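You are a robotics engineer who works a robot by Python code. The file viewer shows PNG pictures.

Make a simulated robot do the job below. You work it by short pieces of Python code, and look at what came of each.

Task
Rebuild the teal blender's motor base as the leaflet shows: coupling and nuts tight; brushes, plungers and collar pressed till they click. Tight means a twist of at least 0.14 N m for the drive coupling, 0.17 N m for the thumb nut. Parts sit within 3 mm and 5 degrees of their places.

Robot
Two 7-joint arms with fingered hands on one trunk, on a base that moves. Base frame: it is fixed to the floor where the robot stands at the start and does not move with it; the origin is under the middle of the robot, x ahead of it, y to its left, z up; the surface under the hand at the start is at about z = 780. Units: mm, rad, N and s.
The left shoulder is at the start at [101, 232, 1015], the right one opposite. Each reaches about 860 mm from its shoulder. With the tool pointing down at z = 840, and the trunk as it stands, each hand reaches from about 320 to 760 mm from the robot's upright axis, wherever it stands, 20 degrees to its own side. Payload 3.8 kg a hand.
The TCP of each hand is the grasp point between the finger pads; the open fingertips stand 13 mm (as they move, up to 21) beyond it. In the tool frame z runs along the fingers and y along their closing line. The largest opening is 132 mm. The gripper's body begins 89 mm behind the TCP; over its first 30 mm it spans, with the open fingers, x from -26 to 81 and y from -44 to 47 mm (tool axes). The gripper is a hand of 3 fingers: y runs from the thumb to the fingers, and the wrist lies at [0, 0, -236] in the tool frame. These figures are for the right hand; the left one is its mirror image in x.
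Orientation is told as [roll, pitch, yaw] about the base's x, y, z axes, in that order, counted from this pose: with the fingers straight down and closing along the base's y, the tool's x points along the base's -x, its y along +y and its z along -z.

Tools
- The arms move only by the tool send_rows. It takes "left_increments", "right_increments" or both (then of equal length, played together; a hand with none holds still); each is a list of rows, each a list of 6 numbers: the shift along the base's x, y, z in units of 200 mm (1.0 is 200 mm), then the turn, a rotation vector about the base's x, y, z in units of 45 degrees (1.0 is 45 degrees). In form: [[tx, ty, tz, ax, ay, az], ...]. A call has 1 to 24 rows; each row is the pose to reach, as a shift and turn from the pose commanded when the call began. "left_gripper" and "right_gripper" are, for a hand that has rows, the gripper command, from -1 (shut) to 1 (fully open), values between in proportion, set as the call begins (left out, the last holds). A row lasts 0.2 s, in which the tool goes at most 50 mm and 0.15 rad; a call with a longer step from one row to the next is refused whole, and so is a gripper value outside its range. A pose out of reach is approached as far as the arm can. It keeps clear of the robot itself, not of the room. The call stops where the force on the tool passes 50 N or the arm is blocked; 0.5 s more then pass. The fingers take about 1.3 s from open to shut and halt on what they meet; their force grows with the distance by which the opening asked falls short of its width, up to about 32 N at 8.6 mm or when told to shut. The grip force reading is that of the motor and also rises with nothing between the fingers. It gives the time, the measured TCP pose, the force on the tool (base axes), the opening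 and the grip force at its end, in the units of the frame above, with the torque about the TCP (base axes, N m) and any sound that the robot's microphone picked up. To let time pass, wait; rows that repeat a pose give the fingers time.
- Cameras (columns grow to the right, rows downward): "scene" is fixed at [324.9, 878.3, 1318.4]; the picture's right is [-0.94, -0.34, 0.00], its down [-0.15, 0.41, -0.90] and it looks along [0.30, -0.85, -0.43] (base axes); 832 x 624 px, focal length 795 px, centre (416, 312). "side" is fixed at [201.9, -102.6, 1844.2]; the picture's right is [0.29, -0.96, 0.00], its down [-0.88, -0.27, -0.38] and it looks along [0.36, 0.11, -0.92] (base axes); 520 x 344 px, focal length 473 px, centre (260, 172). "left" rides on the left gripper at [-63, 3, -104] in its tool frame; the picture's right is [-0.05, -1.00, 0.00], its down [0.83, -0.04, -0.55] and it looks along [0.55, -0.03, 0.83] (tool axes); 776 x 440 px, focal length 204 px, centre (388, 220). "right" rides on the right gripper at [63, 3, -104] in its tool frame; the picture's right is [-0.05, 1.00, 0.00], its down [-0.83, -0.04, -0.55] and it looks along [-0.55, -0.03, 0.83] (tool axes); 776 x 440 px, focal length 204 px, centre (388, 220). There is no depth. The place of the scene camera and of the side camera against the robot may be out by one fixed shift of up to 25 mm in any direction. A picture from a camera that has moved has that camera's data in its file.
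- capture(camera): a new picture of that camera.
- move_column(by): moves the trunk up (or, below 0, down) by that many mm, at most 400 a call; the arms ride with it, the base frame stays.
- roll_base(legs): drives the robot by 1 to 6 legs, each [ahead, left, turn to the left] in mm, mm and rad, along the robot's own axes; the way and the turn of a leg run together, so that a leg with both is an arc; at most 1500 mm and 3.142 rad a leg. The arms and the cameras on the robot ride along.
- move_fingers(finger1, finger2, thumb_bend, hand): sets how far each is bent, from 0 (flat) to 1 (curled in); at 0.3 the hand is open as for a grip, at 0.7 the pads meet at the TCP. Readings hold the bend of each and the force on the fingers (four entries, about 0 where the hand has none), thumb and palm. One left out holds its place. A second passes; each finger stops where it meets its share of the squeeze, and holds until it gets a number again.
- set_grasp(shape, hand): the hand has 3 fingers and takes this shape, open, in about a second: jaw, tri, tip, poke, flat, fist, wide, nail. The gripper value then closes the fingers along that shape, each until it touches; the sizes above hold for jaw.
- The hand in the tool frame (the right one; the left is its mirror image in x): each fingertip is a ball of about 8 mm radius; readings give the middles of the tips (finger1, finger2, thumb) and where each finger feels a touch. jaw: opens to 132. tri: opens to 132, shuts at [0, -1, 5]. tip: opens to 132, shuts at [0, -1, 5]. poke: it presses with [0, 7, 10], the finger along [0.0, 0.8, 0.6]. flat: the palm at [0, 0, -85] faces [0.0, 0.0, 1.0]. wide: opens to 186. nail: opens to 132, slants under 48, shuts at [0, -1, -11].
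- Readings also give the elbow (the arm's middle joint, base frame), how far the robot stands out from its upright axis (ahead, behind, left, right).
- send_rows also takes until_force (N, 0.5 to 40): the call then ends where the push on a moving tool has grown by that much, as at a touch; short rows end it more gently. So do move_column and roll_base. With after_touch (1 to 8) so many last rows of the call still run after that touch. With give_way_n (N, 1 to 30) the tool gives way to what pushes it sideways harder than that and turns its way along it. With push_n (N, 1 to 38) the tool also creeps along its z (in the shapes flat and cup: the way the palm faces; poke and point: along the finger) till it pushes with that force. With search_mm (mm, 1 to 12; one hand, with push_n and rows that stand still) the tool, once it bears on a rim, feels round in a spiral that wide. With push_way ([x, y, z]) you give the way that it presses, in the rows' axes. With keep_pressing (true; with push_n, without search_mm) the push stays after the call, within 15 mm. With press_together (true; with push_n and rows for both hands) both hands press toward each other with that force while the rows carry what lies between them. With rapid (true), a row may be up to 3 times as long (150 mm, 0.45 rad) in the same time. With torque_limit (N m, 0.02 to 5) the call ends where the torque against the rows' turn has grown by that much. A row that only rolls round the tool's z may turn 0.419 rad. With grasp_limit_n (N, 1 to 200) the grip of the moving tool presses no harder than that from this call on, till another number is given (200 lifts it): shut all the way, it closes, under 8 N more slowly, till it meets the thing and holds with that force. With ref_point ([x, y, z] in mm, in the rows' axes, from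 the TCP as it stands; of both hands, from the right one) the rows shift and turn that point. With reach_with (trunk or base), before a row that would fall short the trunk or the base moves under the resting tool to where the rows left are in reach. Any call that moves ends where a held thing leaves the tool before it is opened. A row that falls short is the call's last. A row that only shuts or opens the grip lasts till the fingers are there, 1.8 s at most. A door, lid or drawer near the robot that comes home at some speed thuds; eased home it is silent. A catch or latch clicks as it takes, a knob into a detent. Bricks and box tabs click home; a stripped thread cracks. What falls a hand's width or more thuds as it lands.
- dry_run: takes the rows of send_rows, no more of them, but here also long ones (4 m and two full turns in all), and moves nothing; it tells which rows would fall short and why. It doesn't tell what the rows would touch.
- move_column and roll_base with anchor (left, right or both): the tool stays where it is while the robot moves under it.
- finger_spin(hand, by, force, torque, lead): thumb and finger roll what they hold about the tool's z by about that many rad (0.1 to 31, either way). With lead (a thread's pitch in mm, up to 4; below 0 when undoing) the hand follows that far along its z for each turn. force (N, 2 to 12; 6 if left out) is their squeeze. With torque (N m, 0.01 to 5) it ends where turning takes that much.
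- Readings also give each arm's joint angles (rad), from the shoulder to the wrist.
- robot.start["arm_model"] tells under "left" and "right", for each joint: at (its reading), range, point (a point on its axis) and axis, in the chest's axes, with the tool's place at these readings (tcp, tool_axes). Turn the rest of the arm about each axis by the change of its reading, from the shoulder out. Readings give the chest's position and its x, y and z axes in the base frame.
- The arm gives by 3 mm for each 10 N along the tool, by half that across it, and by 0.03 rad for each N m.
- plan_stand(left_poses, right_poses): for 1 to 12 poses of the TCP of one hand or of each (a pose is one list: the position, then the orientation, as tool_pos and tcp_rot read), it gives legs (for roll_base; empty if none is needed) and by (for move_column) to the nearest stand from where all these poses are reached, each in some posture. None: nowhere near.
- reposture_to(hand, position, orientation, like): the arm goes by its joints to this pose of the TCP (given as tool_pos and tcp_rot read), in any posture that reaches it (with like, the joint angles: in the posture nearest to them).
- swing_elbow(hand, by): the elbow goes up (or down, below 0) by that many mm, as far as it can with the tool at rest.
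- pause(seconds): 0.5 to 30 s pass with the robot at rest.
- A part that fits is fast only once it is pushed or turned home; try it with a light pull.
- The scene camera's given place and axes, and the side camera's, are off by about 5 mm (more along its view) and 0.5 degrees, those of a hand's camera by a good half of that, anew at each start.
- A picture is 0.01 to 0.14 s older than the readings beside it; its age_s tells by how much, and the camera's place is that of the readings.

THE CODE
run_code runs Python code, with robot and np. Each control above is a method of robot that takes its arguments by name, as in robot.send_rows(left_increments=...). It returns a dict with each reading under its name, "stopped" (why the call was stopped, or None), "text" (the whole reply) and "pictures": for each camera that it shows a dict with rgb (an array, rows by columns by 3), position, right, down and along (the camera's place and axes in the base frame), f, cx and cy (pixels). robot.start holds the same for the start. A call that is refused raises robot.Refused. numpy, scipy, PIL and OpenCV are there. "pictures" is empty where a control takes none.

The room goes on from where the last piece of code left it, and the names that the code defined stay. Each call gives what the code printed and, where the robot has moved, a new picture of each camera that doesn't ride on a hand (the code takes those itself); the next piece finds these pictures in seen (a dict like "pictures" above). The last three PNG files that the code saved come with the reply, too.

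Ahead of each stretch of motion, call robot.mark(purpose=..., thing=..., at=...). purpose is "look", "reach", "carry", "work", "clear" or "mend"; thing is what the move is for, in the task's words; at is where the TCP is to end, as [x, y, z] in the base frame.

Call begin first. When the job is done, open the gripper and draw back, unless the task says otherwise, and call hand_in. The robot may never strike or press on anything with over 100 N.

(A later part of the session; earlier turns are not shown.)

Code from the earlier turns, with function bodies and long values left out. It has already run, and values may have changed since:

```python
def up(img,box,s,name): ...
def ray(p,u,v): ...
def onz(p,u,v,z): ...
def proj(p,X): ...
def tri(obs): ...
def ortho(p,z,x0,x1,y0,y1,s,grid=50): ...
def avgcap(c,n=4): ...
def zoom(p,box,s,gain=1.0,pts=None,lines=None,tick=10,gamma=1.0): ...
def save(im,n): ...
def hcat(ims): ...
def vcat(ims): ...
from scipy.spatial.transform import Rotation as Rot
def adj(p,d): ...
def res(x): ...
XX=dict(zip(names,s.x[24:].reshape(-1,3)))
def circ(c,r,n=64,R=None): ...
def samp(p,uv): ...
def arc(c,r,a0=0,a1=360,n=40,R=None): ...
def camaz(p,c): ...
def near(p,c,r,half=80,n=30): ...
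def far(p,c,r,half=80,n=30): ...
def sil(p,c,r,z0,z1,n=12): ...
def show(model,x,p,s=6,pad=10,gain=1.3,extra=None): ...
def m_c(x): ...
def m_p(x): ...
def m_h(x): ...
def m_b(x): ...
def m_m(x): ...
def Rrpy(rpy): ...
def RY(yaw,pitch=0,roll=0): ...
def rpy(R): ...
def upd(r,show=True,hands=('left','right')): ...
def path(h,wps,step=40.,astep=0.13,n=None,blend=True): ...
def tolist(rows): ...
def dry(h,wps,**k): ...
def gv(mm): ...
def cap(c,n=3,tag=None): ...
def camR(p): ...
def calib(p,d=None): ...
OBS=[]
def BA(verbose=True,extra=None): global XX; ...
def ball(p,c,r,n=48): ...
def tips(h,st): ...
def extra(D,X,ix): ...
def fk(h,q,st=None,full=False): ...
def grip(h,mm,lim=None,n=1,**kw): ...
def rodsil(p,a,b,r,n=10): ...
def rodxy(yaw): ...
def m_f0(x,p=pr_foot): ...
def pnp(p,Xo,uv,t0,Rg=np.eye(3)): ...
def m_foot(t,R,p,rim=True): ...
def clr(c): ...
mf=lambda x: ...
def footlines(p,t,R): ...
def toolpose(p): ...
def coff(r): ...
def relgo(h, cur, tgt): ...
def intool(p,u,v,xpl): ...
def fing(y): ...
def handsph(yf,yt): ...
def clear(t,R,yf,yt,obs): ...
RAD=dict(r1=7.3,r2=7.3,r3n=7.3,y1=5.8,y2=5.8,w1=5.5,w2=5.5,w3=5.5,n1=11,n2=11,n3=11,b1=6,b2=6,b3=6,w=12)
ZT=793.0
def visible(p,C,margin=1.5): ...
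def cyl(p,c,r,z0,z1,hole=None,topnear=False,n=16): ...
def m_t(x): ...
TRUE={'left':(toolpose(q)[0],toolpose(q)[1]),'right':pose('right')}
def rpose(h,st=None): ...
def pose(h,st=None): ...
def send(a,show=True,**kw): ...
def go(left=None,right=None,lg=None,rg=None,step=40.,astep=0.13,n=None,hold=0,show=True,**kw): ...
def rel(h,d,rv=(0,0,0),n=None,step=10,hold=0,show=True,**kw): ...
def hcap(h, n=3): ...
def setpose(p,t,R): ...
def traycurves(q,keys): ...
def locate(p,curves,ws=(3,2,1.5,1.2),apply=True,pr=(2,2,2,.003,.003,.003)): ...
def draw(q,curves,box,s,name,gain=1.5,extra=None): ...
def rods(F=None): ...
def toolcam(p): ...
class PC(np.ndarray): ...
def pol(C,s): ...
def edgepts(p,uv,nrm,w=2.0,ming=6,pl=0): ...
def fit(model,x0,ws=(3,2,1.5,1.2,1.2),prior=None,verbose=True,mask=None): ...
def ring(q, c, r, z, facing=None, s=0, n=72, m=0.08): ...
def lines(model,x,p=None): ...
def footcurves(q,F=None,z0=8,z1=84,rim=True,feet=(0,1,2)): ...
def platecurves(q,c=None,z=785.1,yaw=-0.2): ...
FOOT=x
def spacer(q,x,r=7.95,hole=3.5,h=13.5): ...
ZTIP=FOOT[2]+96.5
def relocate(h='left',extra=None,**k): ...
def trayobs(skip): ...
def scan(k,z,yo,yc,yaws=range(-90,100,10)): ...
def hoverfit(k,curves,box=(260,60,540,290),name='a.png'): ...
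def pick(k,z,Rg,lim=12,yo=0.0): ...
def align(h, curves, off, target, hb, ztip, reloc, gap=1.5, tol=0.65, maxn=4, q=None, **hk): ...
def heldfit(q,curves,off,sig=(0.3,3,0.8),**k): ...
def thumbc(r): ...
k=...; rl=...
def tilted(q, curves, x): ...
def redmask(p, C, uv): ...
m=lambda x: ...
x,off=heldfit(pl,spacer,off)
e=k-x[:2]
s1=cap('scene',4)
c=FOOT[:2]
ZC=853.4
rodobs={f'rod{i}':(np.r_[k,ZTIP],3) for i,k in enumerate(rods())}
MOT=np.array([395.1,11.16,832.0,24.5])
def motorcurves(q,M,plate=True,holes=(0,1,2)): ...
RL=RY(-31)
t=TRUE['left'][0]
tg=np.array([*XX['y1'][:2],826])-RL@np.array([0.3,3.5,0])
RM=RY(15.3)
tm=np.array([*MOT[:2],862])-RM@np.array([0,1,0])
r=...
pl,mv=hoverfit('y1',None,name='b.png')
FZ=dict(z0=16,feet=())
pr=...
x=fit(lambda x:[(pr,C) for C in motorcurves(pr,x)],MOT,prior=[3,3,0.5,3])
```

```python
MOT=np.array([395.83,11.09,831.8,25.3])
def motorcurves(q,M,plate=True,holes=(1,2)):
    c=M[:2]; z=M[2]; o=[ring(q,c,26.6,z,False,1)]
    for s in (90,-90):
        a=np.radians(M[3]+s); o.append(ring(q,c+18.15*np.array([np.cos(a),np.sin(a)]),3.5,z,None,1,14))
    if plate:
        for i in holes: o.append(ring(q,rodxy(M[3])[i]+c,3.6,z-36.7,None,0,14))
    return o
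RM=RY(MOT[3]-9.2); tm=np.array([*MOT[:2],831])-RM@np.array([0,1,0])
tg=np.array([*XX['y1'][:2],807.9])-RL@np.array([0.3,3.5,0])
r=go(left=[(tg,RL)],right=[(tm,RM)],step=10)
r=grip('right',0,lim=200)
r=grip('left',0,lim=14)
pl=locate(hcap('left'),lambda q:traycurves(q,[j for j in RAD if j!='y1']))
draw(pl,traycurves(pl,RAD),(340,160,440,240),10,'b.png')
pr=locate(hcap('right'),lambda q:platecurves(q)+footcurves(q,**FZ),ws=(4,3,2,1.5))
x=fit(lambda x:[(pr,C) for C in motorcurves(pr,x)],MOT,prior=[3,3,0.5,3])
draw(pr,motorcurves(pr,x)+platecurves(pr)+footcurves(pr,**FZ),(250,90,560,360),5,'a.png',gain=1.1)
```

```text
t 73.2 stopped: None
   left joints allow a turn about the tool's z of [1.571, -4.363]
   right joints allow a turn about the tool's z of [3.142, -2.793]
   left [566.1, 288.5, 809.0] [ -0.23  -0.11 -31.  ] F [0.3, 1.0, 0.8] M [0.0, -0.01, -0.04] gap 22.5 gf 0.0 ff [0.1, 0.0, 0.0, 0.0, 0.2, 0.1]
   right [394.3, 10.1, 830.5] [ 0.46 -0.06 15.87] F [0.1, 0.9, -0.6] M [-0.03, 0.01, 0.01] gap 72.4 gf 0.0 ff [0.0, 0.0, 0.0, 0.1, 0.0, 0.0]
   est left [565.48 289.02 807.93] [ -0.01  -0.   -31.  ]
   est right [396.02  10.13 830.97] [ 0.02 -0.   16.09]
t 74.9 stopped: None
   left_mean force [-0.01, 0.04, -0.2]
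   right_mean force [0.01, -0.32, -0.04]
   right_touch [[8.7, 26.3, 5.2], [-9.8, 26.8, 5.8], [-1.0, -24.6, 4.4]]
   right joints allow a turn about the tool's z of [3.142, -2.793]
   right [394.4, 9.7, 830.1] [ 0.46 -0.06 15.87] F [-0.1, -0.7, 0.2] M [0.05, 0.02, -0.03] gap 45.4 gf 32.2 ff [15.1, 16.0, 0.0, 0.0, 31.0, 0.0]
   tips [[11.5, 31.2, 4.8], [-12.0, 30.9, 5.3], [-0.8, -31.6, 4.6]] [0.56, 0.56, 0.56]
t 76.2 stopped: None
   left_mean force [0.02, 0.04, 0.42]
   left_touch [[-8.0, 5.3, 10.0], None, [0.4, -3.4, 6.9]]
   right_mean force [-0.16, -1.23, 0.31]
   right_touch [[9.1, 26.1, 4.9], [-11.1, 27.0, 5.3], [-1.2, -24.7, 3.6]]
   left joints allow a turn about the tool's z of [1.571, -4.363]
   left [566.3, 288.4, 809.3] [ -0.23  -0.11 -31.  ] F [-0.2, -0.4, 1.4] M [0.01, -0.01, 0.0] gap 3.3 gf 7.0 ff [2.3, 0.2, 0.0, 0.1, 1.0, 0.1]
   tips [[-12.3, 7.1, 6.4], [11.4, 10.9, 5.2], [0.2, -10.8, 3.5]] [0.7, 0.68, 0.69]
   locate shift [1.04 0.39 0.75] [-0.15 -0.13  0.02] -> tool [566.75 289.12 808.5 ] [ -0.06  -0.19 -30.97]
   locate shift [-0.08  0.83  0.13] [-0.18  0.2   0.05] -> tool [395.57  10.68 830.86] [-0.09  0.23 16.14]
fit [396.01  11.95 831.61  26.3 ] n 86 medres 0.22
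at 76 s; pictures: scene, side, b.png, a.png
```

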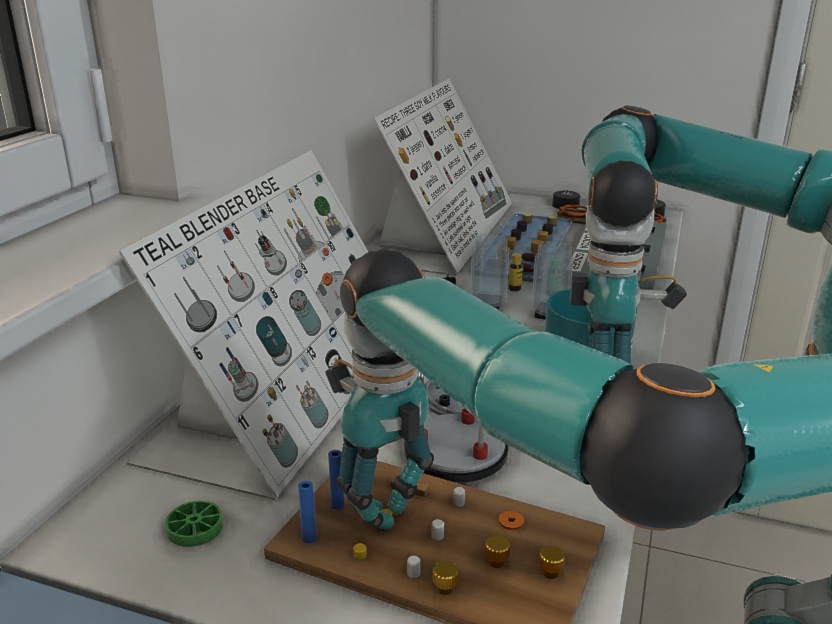

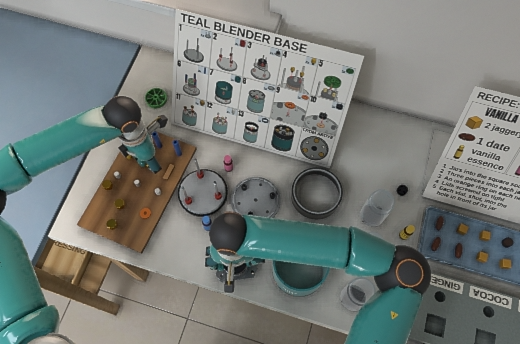

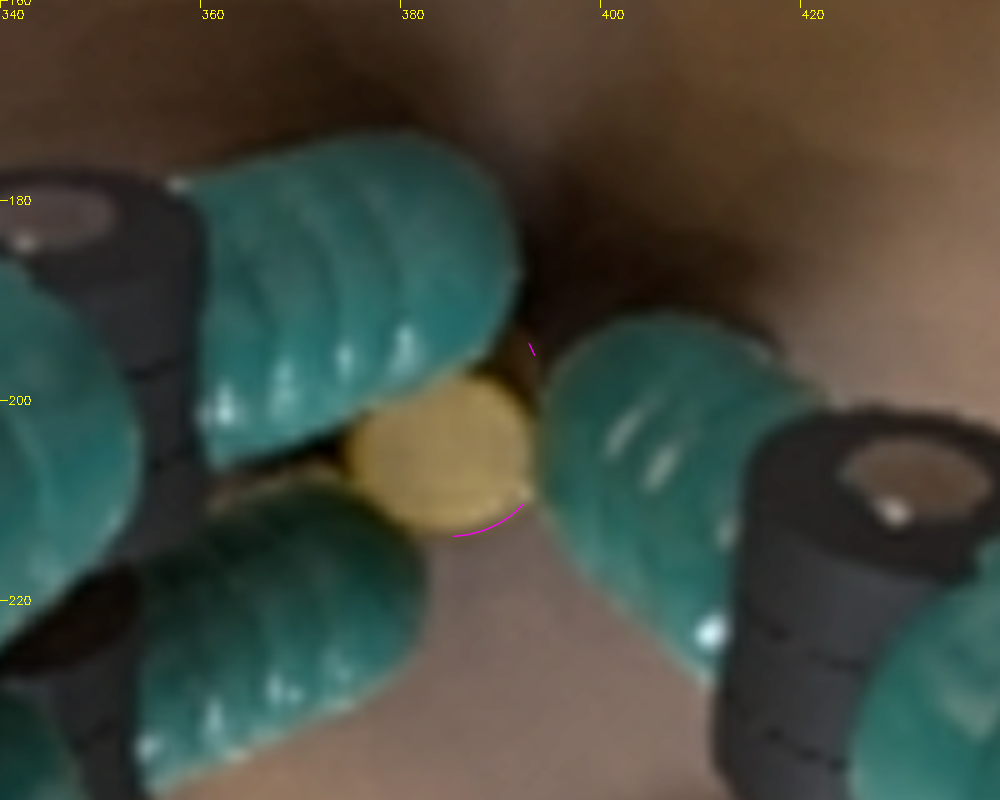

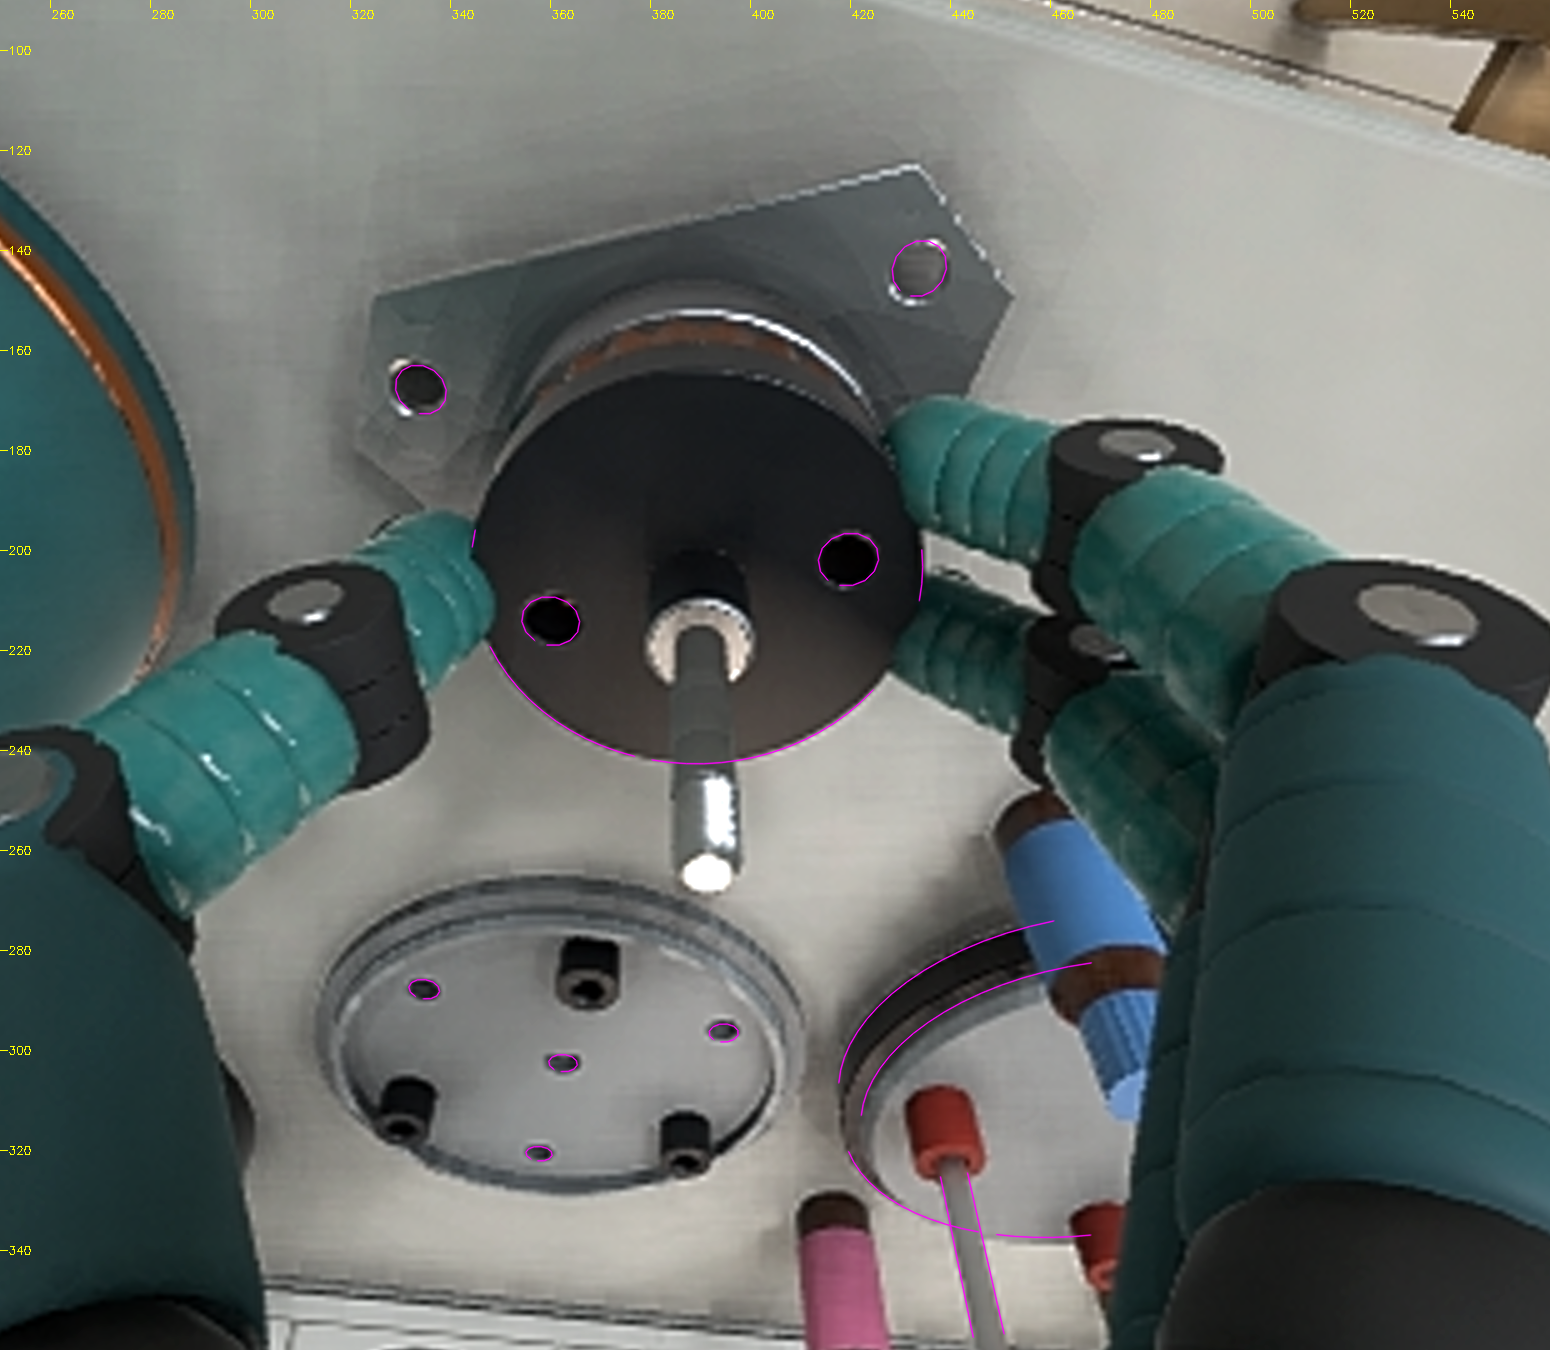

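```python
MOTH=x.copy(); t,R=toolpose(pr); m_off=R.T@(MOTH[:3]-t); m_yaw=MOTH[3]-np.degrees(rpy(R)[2]); print(m_off,m_yaw)
robot.mark(purpose='mend',thing='brush',at=[565,289,807])
tg=np.array([*XX['y1'][:2],807.0])-RL@np.array([0.4,3.0,0]); d=tg-TRUE['left'][0]; print(d)
r=grip('left',14)
r=rel('left',d,n=1,hold=2)
pl=locate(hcap('left'),lambda q:traycurves(q,[j for j in RAD if j!='y1'])); t,R=toolpose(pl); print('brush in tool',R.T@(XX['y1']-t))
draw(pl,traycurves(pl,RAD),(340,160,440,240),10,'b.png')
```

```text
[-0.78  1.1  -0.76] 10.16013828453723
[-0.95  0.29 -1.5 ]
t 77.3 stopped: None
   left_mean force [-0.08, -0.24, 0.36]
   right_mean force [0.35, -1.56, -0.03]
   right_touch [[9.0, 25.4, 5.1], [-9.8, 26.2, 5.4], [-1.7, -25.8, 3.9]]
   left joints allow a turn about the tool's z of [1.571, -4.363]
   left [566.2, 288.3, 809.1] [ -0.23  -0.11 -31.  ] F [-0.2, -0.8, 0.0] M [0.0, -0.02, -0.01] gap 14.2 gf 0.0 ff [0.1, 0.0, 0.0, 0.1, 0.0, 0.0]
   tips [[-11.0, 16.0, 5.0], [12.1, 15.5, 4.7], [-1.0, -16.2, 3.5]] [0.65, 0.65, 0.66]
t 78.2 stopped: None
   left_mean force [0.28, -0.06, 1.81]
   left_touch [[-10.6, 13.4, 14.2], [12.5, 14.1, 13.9], [2.0, -17.7, 15.1]]
   right_mean force [0.15, -1.08, 0.25]
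   right_touch [[9.0, 26.4, 5.3], [-9.8, 26.9, 5.1], [-1.1, -24.9, 4.3]]
   left joints allow a turn about the tool's z of [1.571, -4.363]
   left [565.0, 289.1, 808.3] [ -0.11  -0.23 -31.  ] F [0.5, 0.7, 2.1] M [0.02, -0.04, -0.03] gap 14.2 gf 0.1 ff [1.1, 0.6, 0.0, 0.0, 0.6, 0.0]
   est left [565.8  289.41 807.  ] [ -0.06  -0.19 -30.97]
   locate shift [ 0.05 -0.23  1.27] [ 0.02 -0.09 -0.  ] -> tool [566.02 289.23 808.21] [  0.    -0.26 -30.98]
brush in tool [0.7  3.05 5.17]
at 78 s; pictures: scene, side, b.png
```

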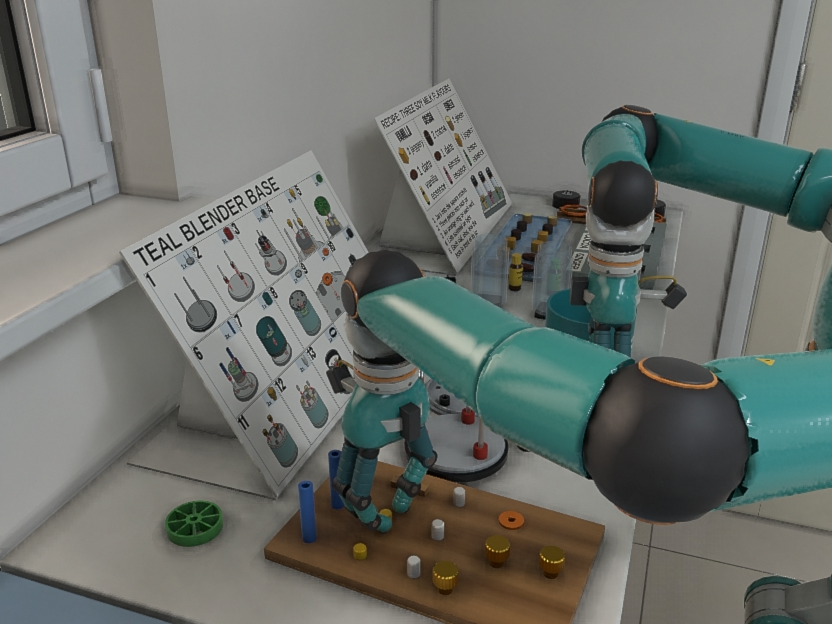

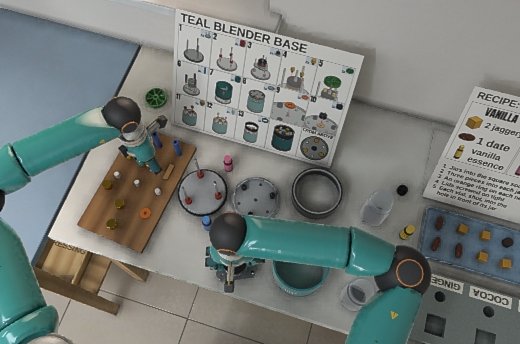

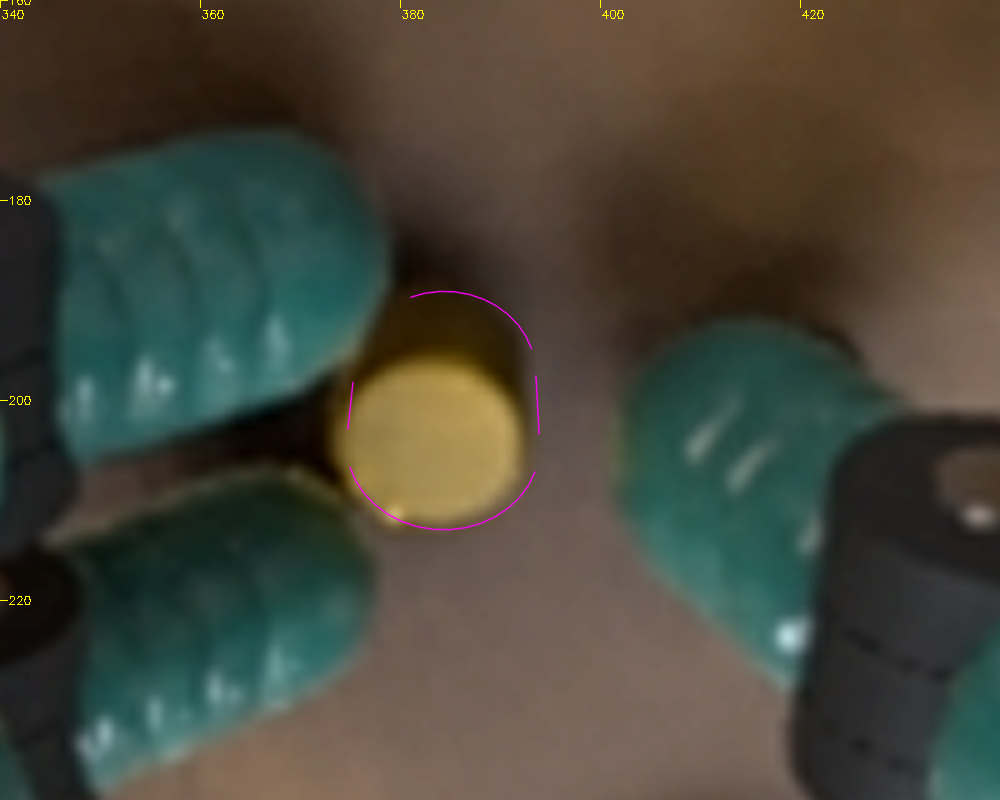

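```python
r=grip('left',0,lim=14,n=3)
pl=locate(hcap('left'),lambda q:traycurves(q,[j for j in RAD if j!='y1'])); t,R=toolpose(pl); print('brush in tool',R.T@(XX['y1']-t))
draw(pl,traycurves(pl,RAD),(340,160,440,240),10,'b.png')
```

```text
t 79.3 stopped: None
   left_mean force [0.32, 0.37, 2.99]
   left_touch [[-6.4, 5.5, 7.2], [5.3, 6.1, 4.8], [0.8, -1.9, 4.8]]
   right_mean force [0.26, -0.9, 0.06]
   right_touch [[9.5, 25.5, 5.4], [-9.5, 26.5, 4.9], [-1.5, -24.8, 3.8]]
   left joints allow a turn about the tool's z of [1.571, -4.363]
   left [564.6, 288.9, 808.2] [ -0.17  -0.17 -30.88] F [0.5, 0.2, 2.7] M [-0.02, -0.01, 0.0] gap 0.1 gf 14.4 ff [6.5, 4.2, 0.1, 0.0, 8.3, 0.0]
   tips [[-12.8, 7.4, 5.0], [12.4, 6.9, 5.2], [-0.3, -8.2, 3.8]] [0.7, 0.7, 0.7]
   locate shift [-0.3  -0.06  0.09] [-0.06  0.04  0.03] -> tool [565.65 289.03 808.31] [ -0.07  -0.26 -30.95]
brush in tool [0.48 3.42 5.27]
at 79 s; pictures: scene, side, b.png
```

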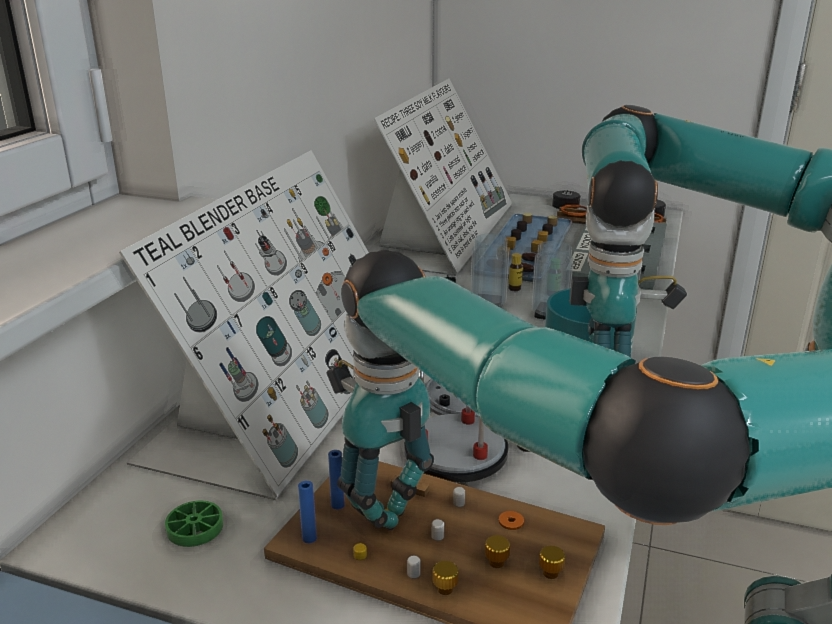

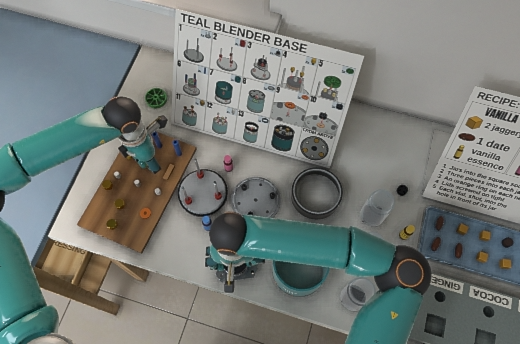

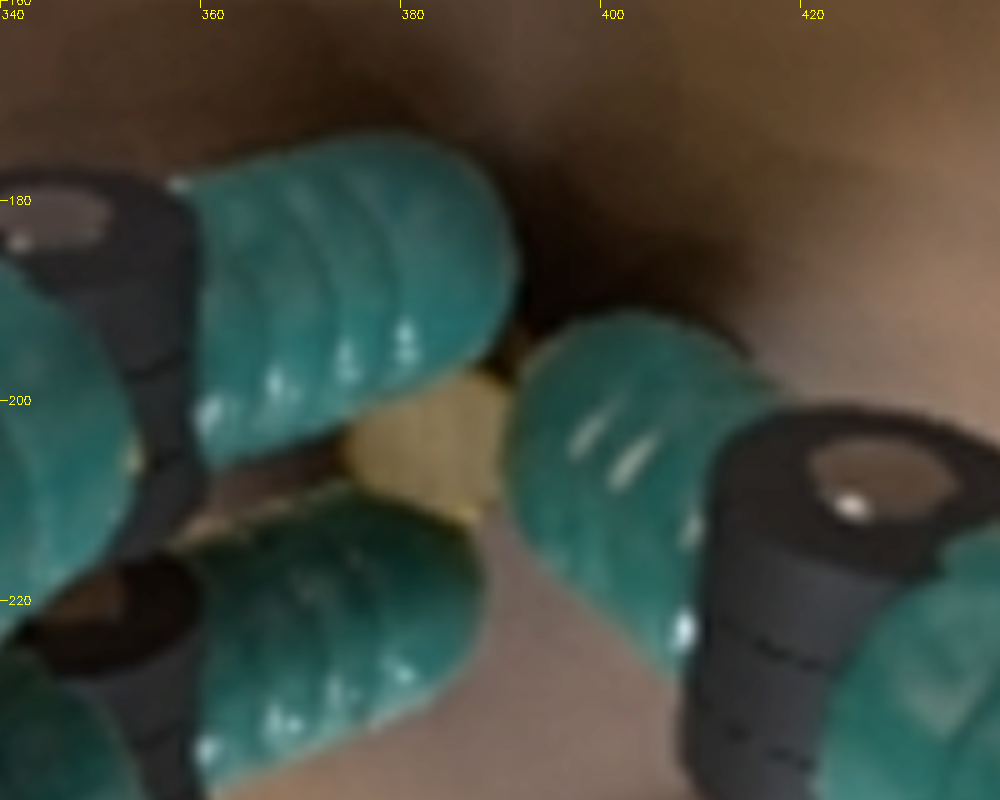

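```python
robot.mark(purpose='carry',thing='brush',at=[560,300,960])
r=rel('left',[0,0,24],step=6)
pl=locate(hcap('left'),lambda q:traycurves(q,[j for j in RAD if j!='y1'])); s1=cap('scene',4)
save(hcat([zoom(pl,(350,160,430,240),10,1.5),zoom(s1,(350,470,430,540),11,1.5)]),'b.png')
```

```text
t 80.6 stopped: None
   right_touch [[9.1, 25.6, 4.5], [-9.9, 27.4, 5.4], [-0.2, -25.5, 4.2]]
   left joints allow a turn about the tool's z of [1.571, -4.363]
   left [566.7, 289.9, 831.0] [ -0.11  -0.11 -31.  ] F [0.4, -0.2, -0.2] M [-0.02, 0.0, 0.0] gap 0.0 gf 14.2 ff [0.0, 0.1, 0.0, 0.1, 0.0, 0.0]
   est left [565.69 289.07 832.26] [ -0.07  -0.25 -30.95]
   locate shift [ 0.23 -1.2  -0.92] [ 0.02  0.02 -0.26] -> tool [566.01 288.16 831.38] [ -0.06  -0.22 -31.21]
at 81 s; pictures: scene, side, b.png
```

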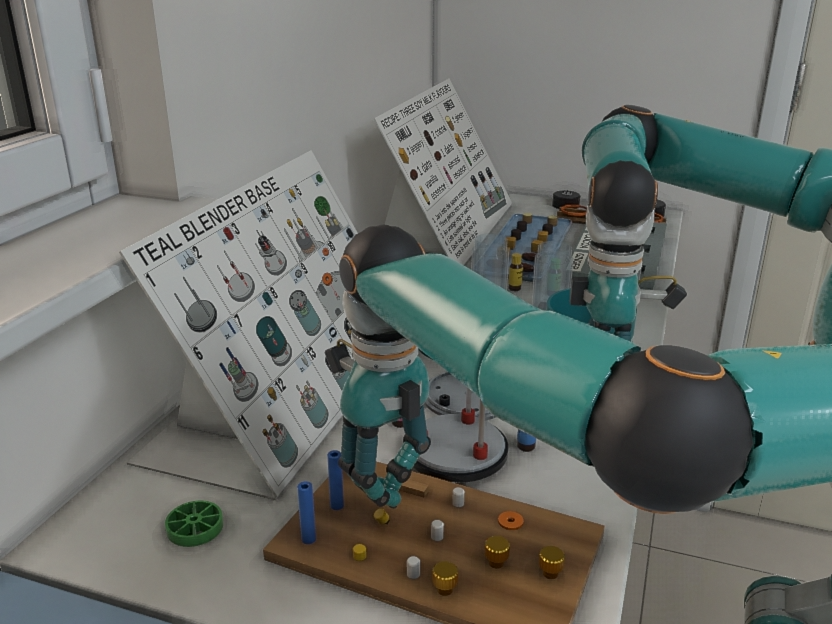

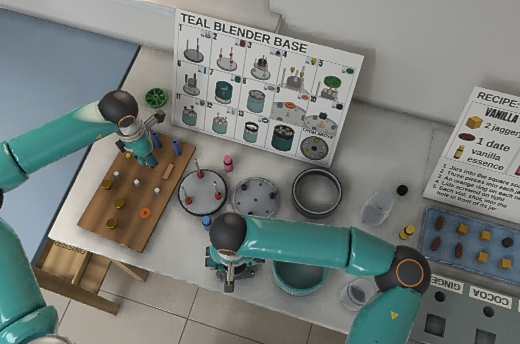

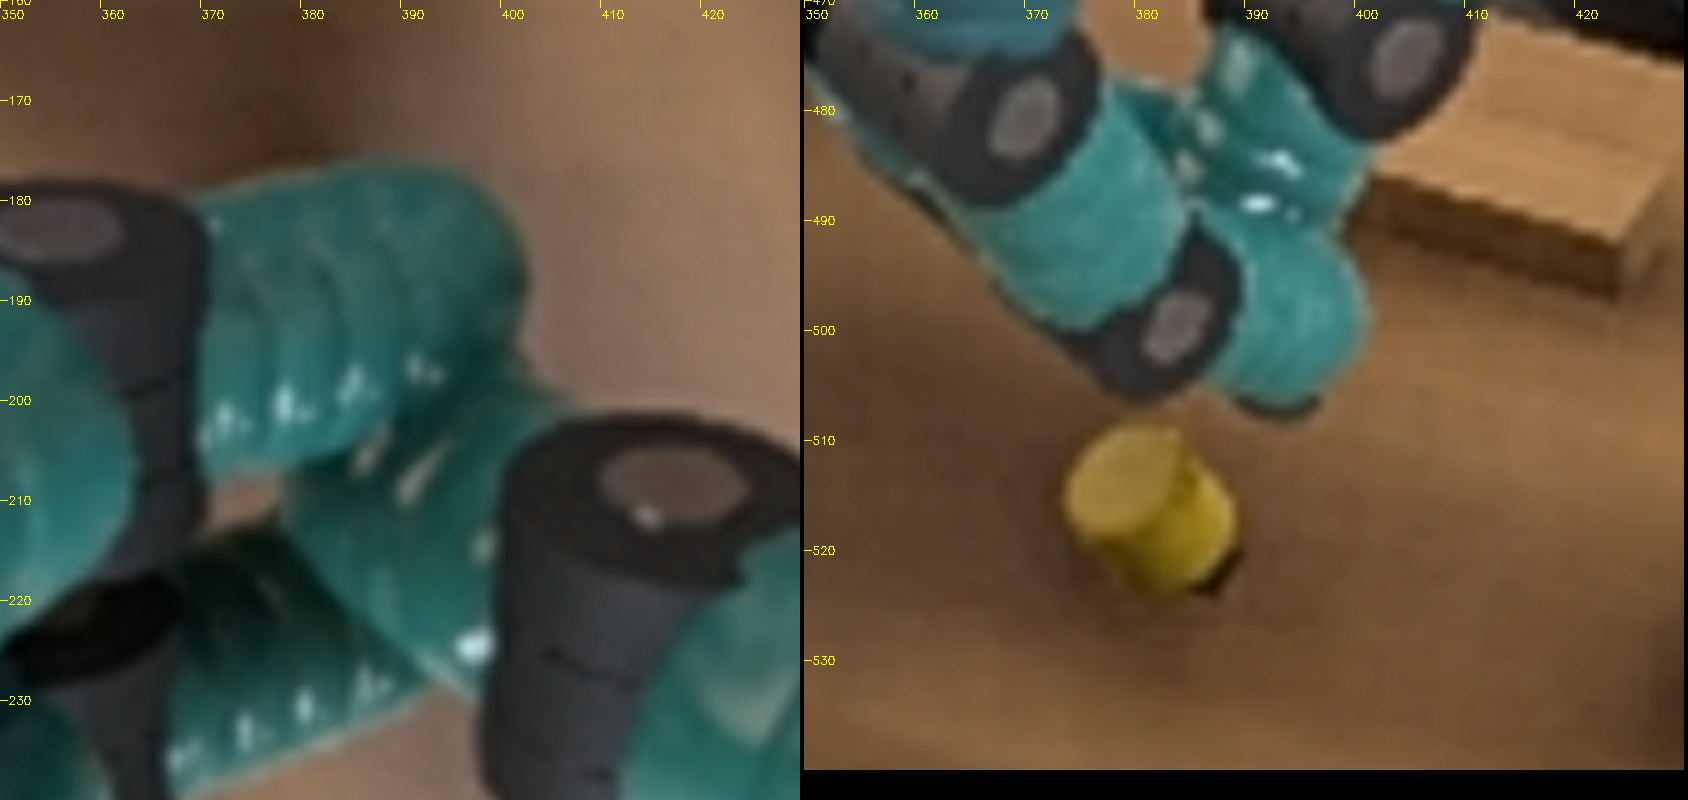

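```python
robot.mark(purpose='carry',thing='motor',at=[539,141,853])
RM=RY(FOOT[3]-m_yaw); zt=ZTIP+41+12   # plate underside 12 mm over the tips
tm=np.array([*FOOT[:2],zt])-RM@m_off; t=TRUE['right'][0]; print(tm)
r=go(left=[([566,290,900],RL),([565,325,965],RL)],right=[([t[0],t[1],905],None),([t[0]+15,t[1]+12,965],RM),([500,105,tm[2]+18],RM),(tm,RM)],step=30,lg=30)
r=upd(robot.set_grasp(shape='nail',hand='left'))
pl=locate(hcap('left'),lambda q:traycurves(q,[j for j in RAD if j!='y1'])); s1=cap('scene',4); s2=cap('side',4)
draw(pl,traycurves(pl,RAD),(200,20,776,300),3,'b.png',gain=1.2)
pr=hcap('right')
draw(pr,platecurves(pr)+footcurves(pr,**FZ),(200,60,580,330),4,'a.png',gain=1.1)
```

```text
[537.86 141.14 947.89]
t 83.4 stopped: None
   right_touch [[8.6, 26.0, 5.5], [-10.1, 26.8, 5.0], [-1.1, -24.2, 4.3]]
   left joints allow a turn about the tool's z of [1.396, -4.538]
   right joints allow a turn about the tool's z of [3.84, -2.269]
   left [565.3, 325.3, 965.9] [  0.11   0.23 -31.  ] F [0.1, -0.2, -0.2] M [0.0, 0.01, 0.01] gap 30.5 gf 0.0 ff [0.0, 0.1, 0.0, 0.1, 0.1, 0.1]
   right [536.2, 141.6, 948.0] [ 0.29 -0.11 16.39] F [0.4, 0.6, -5.2] M [-0.05, 0.01, 0.05] gap 45.3 gf 31.6 ff [15.3, 16.4, 0.1, 0.1, 30.3, 0.0]
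   est left [565.07 325.07 965.21] [  0.03   0.05 -31.  ]
   est right [537.23 141.31 947.93] [ 0.11 -0.04 16.63]
t 84.3 stopped: None
   right_touch [[9.2, 25.9, 4.7], [-10.4, 27.0, 4.5], [-1.5, -25.0, 3.6]]
   left [565.7, 325.2, 965.7] [  0.11   0.34 -31.  ] F [0.0, 0.0, 0.2] M [-0.05, 0.04, -0.01] gap 131.4 gf 0.1 ff [0.1, 0.0, 0.0, 0.0, 0.0, 0.0]
   right [536.4, 141.3, 948.1] [ 0.4  -0.29 16.39] F [-1.0, 0.4, -4.9] M [-0.03, -0.01, -0.03] gap 45.3 gf 32.4 ff [15.3, 16.4, 0.0, 0.0, 30.4, 0.0]
   locate shift [-0.18 -0.79  0.11] [ 0.14 -0.05 -0.2 ] -> tool [565.08 324.73 965.35] [  0.17   0.08 -31.2 ]
at 84 s; pictures: scene, side, b.png, a.png
```

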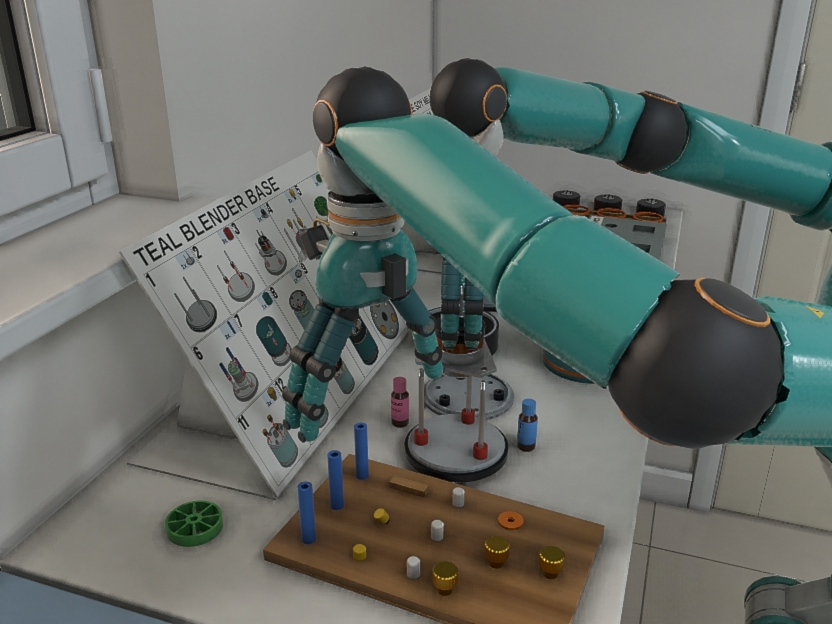

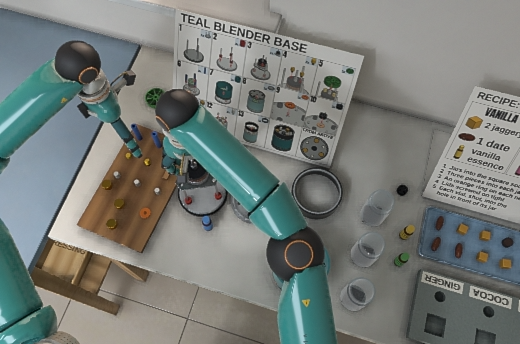

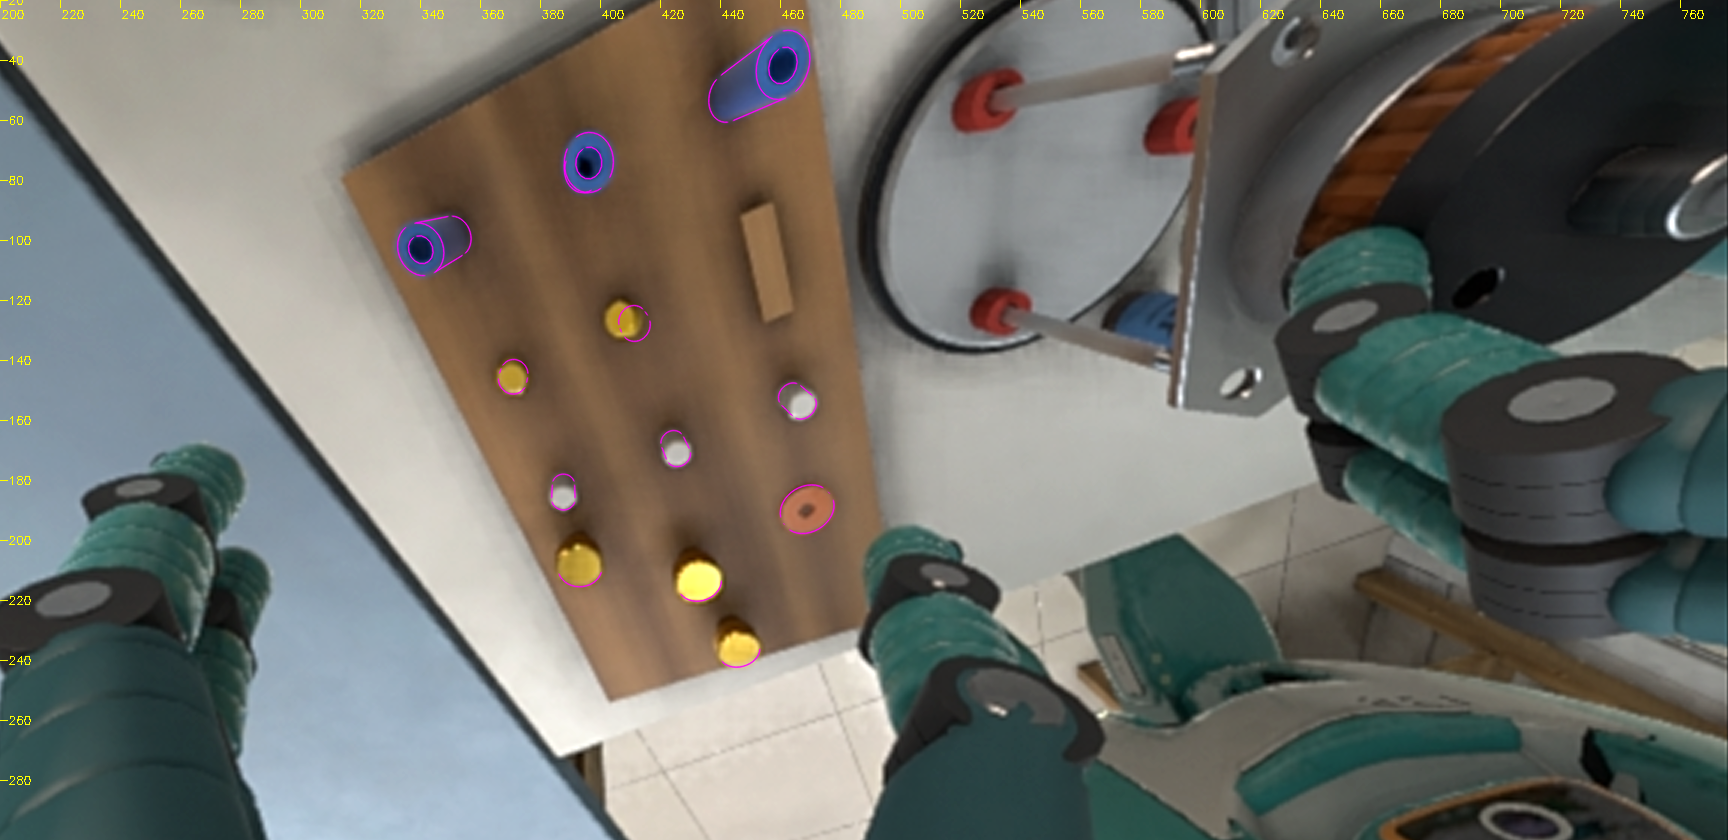

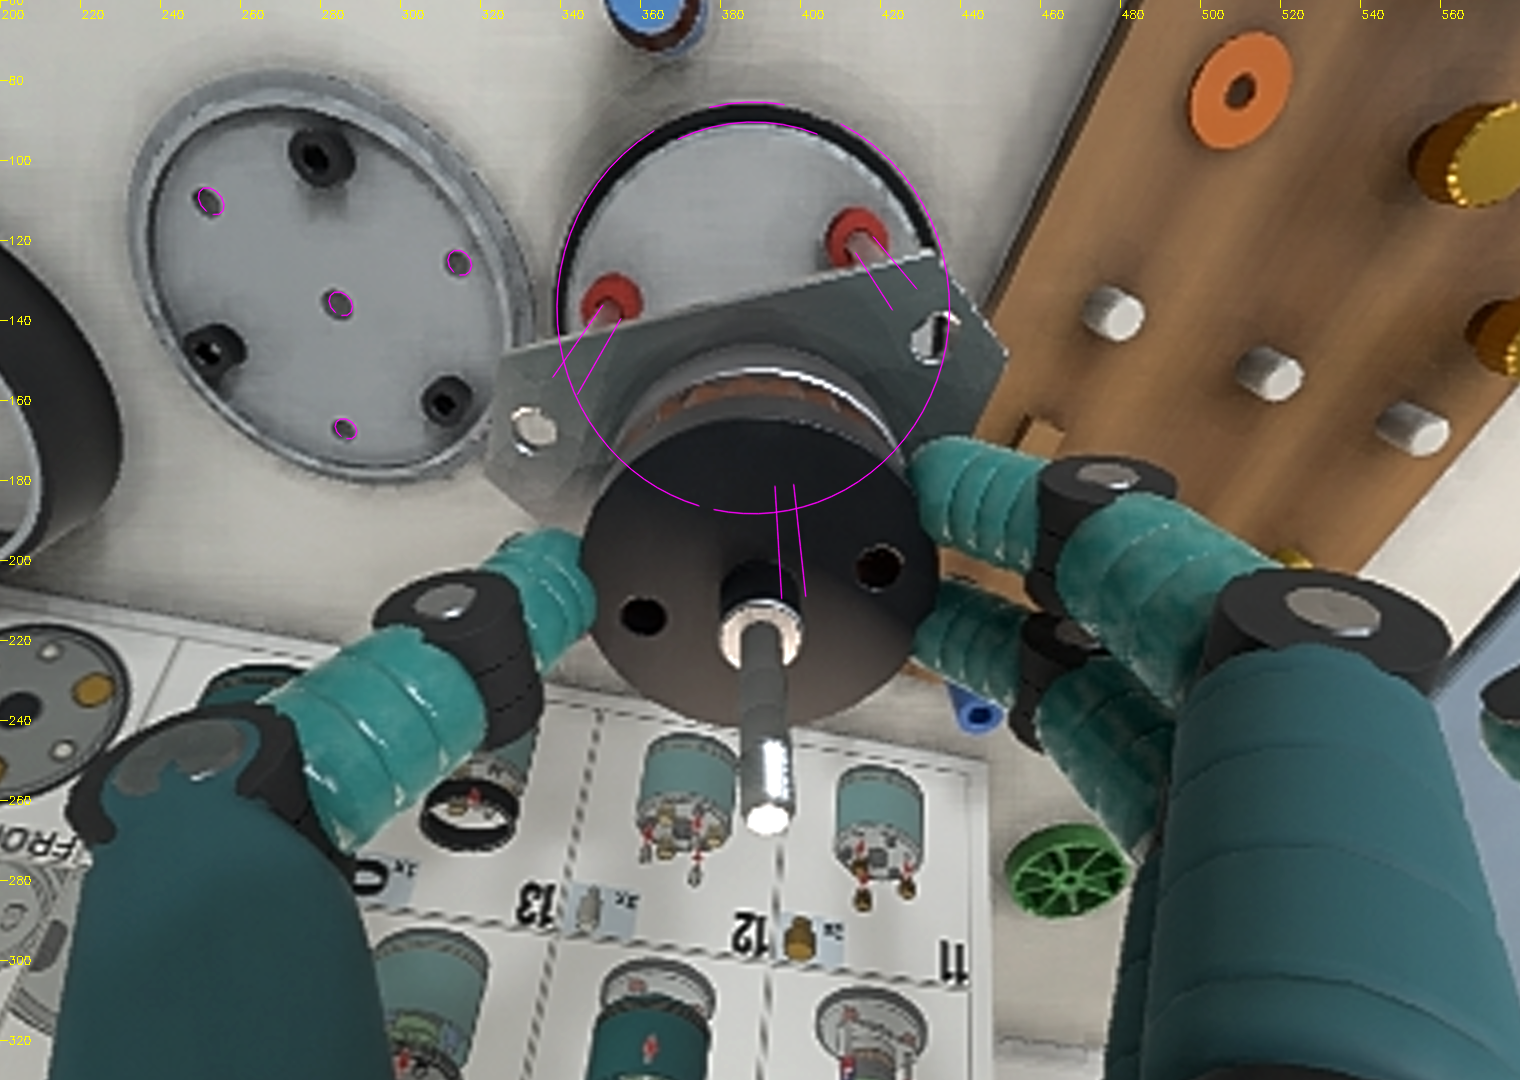

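```python
def occl(p,C,cyls):
    C=np.asarray(C); o=p['position']; d=o-C; ok=np.ones(len(C),bool)
    for c,r,z0,z1 in cyls:
        dz=np.where(np.abs(d[:,2])<1e-6,1e-6,d[:,2]); a=(z0-C[:,2])/dz; b=(z1-C[:,2])/dz
        lo=np.clip(np.minimum(a,b),0,1); hi=np.clip(np.maximum(a,b),0,1)
        v=C[:,:2]-np.asarray(c)[:2]; s=np.clip(-(v*d[:,:2]).sum(1)/np.maximum((d[:,:2]**2).sum(1),1e-9),lo,hi)
        ok&=~((hi>lo)&(np.linalg.norm(v+s[:,None]*d[:,:2],axis=1)<r))
    return ok
def hide(q,curves,cyls):
    o=[]
    for C in curves:
        D=pol(np.asarray(C),getattr(C,'pol',0)); D.ok=getattr(C,'ok',np.ones(len(C),bool))&occl(q,C,cyls); o.append(D)
    return o
def tri_occ(M):
    c=M[:2];z=M[2]; o=[(c,29,z-52,z)]
    for k in rodxy(M[3]):
        o+=[(c+k*f,r,z-41,z-36.5) for f,r in((0.35,26),(0.7,20),(1.0,15))]
    return o
def body(q,curves,x):
    # x: origin (3), rotvec tilt (2), yaw deg
    R=Rot.from_rotvec([x[3],x[4],0]).as_matrix()@Rot.from_euler('z',x[5],degrees=True).as_matrix(); loc=dict(position=R.T@(q['position']-x[:3])); o=[]
    for C in curves(loc):
        D=pol(np.asarray(C)@R.T+x[:3],getattr(C,'pol',0)); D.ok=getattr(C,'ok',np.ones(len(C),bool)); o.append(D)
    return o
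def motorloc(loc,holes=(0,1,2)):
    o=[ring(loc,[0,0],26.6,0,False,1)]
    for s in (1,-1): o.append(ring(loc,[0,18.15*s],3.5,0,None,1,14))
    o+=hide(loc,[ring(loc,rodxy(0)[i],3.9,-36.7,None,0,16) for i in holes],[([0,0],28,-36,0)])
    o+=rodsil(loc,[0,0,15],[0,0,32],2.93,8)
    return o
# tray offset from the fixed scene camera
def shifted(keys,d):
    c=np.array([500,300.]); R=Rot.from_euler('z',d[2],degrees=True).as_matrix()[:2,:2]
    return {k:np.r_[R@(XX[k][:2]-c)+c+d[:2],XX[k][2]] for k in keys}
def traycurves(q,keys,X=None):
    X=X or XX; o=[]
    for k in keys:
        if k[0]=='r': o+=cyl(q,X[k],7.95,ZT,X[k][2],3.5,True)
        elif k[0]=='y': o+=cyl(q,X[k],6,ZT,X[k][2])
        elif k=='w': o+=cyl(q,X[k],12.5,ZT,X[k][2])
        elif k[0]=='w': o+=cyl(q,X[k],5.4,ZT,X[k][2])
        elif k[0]=='b': o+=cyl(q,X[k],6.95,ZT,X[k][2],3.7,True)
        elif k[0]=='n': o+=[far(q,X[k],10.6,75,16)]
    return o
TK=[j for j in RAD if j!='y1']
sc=calib(OBS[0][0])
d0=fit(lambda d:[(sc,C) for C in traycurves(sc,TK,shifted(TK,d))],[0,0,0]); d1=fit(lambda d:[(s1,C) for C in traycurves(s1,TK,shifted(TK,d))],[0,0,0])
print('tray moved',d1-d0); XX.update(shifted(TK+['y1'],d1-d0))
def motorscene(verbose=True):
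    global pl,pr,s1
    pl0=hcap('left'); pr0=hcap('right'); t,R=TRUE['right']; M0=np.r_[t+R@m_off,np.degrees(rpy(R)[2])+m_yaw]; oc=tri_occ(M0)
    pl=locate(pl0,lambda q:traycurves(q,TK)+hide(q,footcurves(q,**FZ),oc))
    pr=locate(pr0,lambda q:hide(q,platecurves(q)+traycurves(q,['w','w1','w2','w3'])+footcurves(q,**FZ),oc),pr=(2,2,2,.005,.005,.005))
    t,R=TRUE['right']; x0=np.r_[t+R@m_off,0,0,np.degrees(rpy(R)[2])+m_yaw]
    m=lambda x:[(pr,C) for C in body(pr,motorloc,x)]+[(pl,C) for C in body(pl,lambda l:motorloc(l,(0,1)),x)]
    x=fit(m,x0,prior=[2,2,2,.03,.03,3],ws=(2.5,2,1.5,1.2,1))
    R=Rot.from_rotvec([x[3],x[4],0]).as_matrix()@Rot.from_euler('z',x[5],degrees=True).as_matrix()
    Hh=np.c_[rodxy(0),np.full(3,-40.7)]@R.T+x[:3]; E=rods()-Hh[:,:2]
    print('tilt',np.degrees(x[3:5]),'yaw err',FOOT[3]-x[5],'hole err',E.round(2).tolist(),'gap',Hh[:,2]-ZTIP)
    save(draw(pr,body(pr,motorloc,x)+hide(pr,platecurves(pr)+footcurves(pr,**FZ),oc),(280,60,500,280),6,None,gain=1.1),'a.png')
    save(draw(pl,body(pl,motorloc,x)+hide(pl,footcurves(pl,z0=16,z1=96.5,feet=()),oc),(480,0,776,200),5,None,gain=1.2),'b.png')
    return x,E,Hh
xm,E,Hh=motorscene()
```

```text
fit [-0.02 -0.04  0.08] n 471 medres 0.24
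fit [0.24 0.82 0.28] n 473 medres 0.24
tray moved [0.26 0.87 0.2 ]
   locate shift [ 0.47  0.98 -0.09] [0.06 0.05 0.19] -> tool [565.37 325.64 965.35] [  0.2    0.16 -31.  ]
   locate shift [-1.2  -0.3  -0.17] [ 0.27 -0.15 -0.13] -> tool [536.33 141.36 947.98] [ 0.32 -0.26 16.51]
fit [537.46 143.17 947.82  -0.01  -0.01  25.57] n 153 medres 0.27
tilt [-0.59 -0.39] yaw err 1.3708525720706248 hole err [[0.12, 0.54], [0.0, -1.15], [1.53, -0.4]] gap [11.55 11.01 11.88]
at 84 s; pictures: a.png, b.png
```

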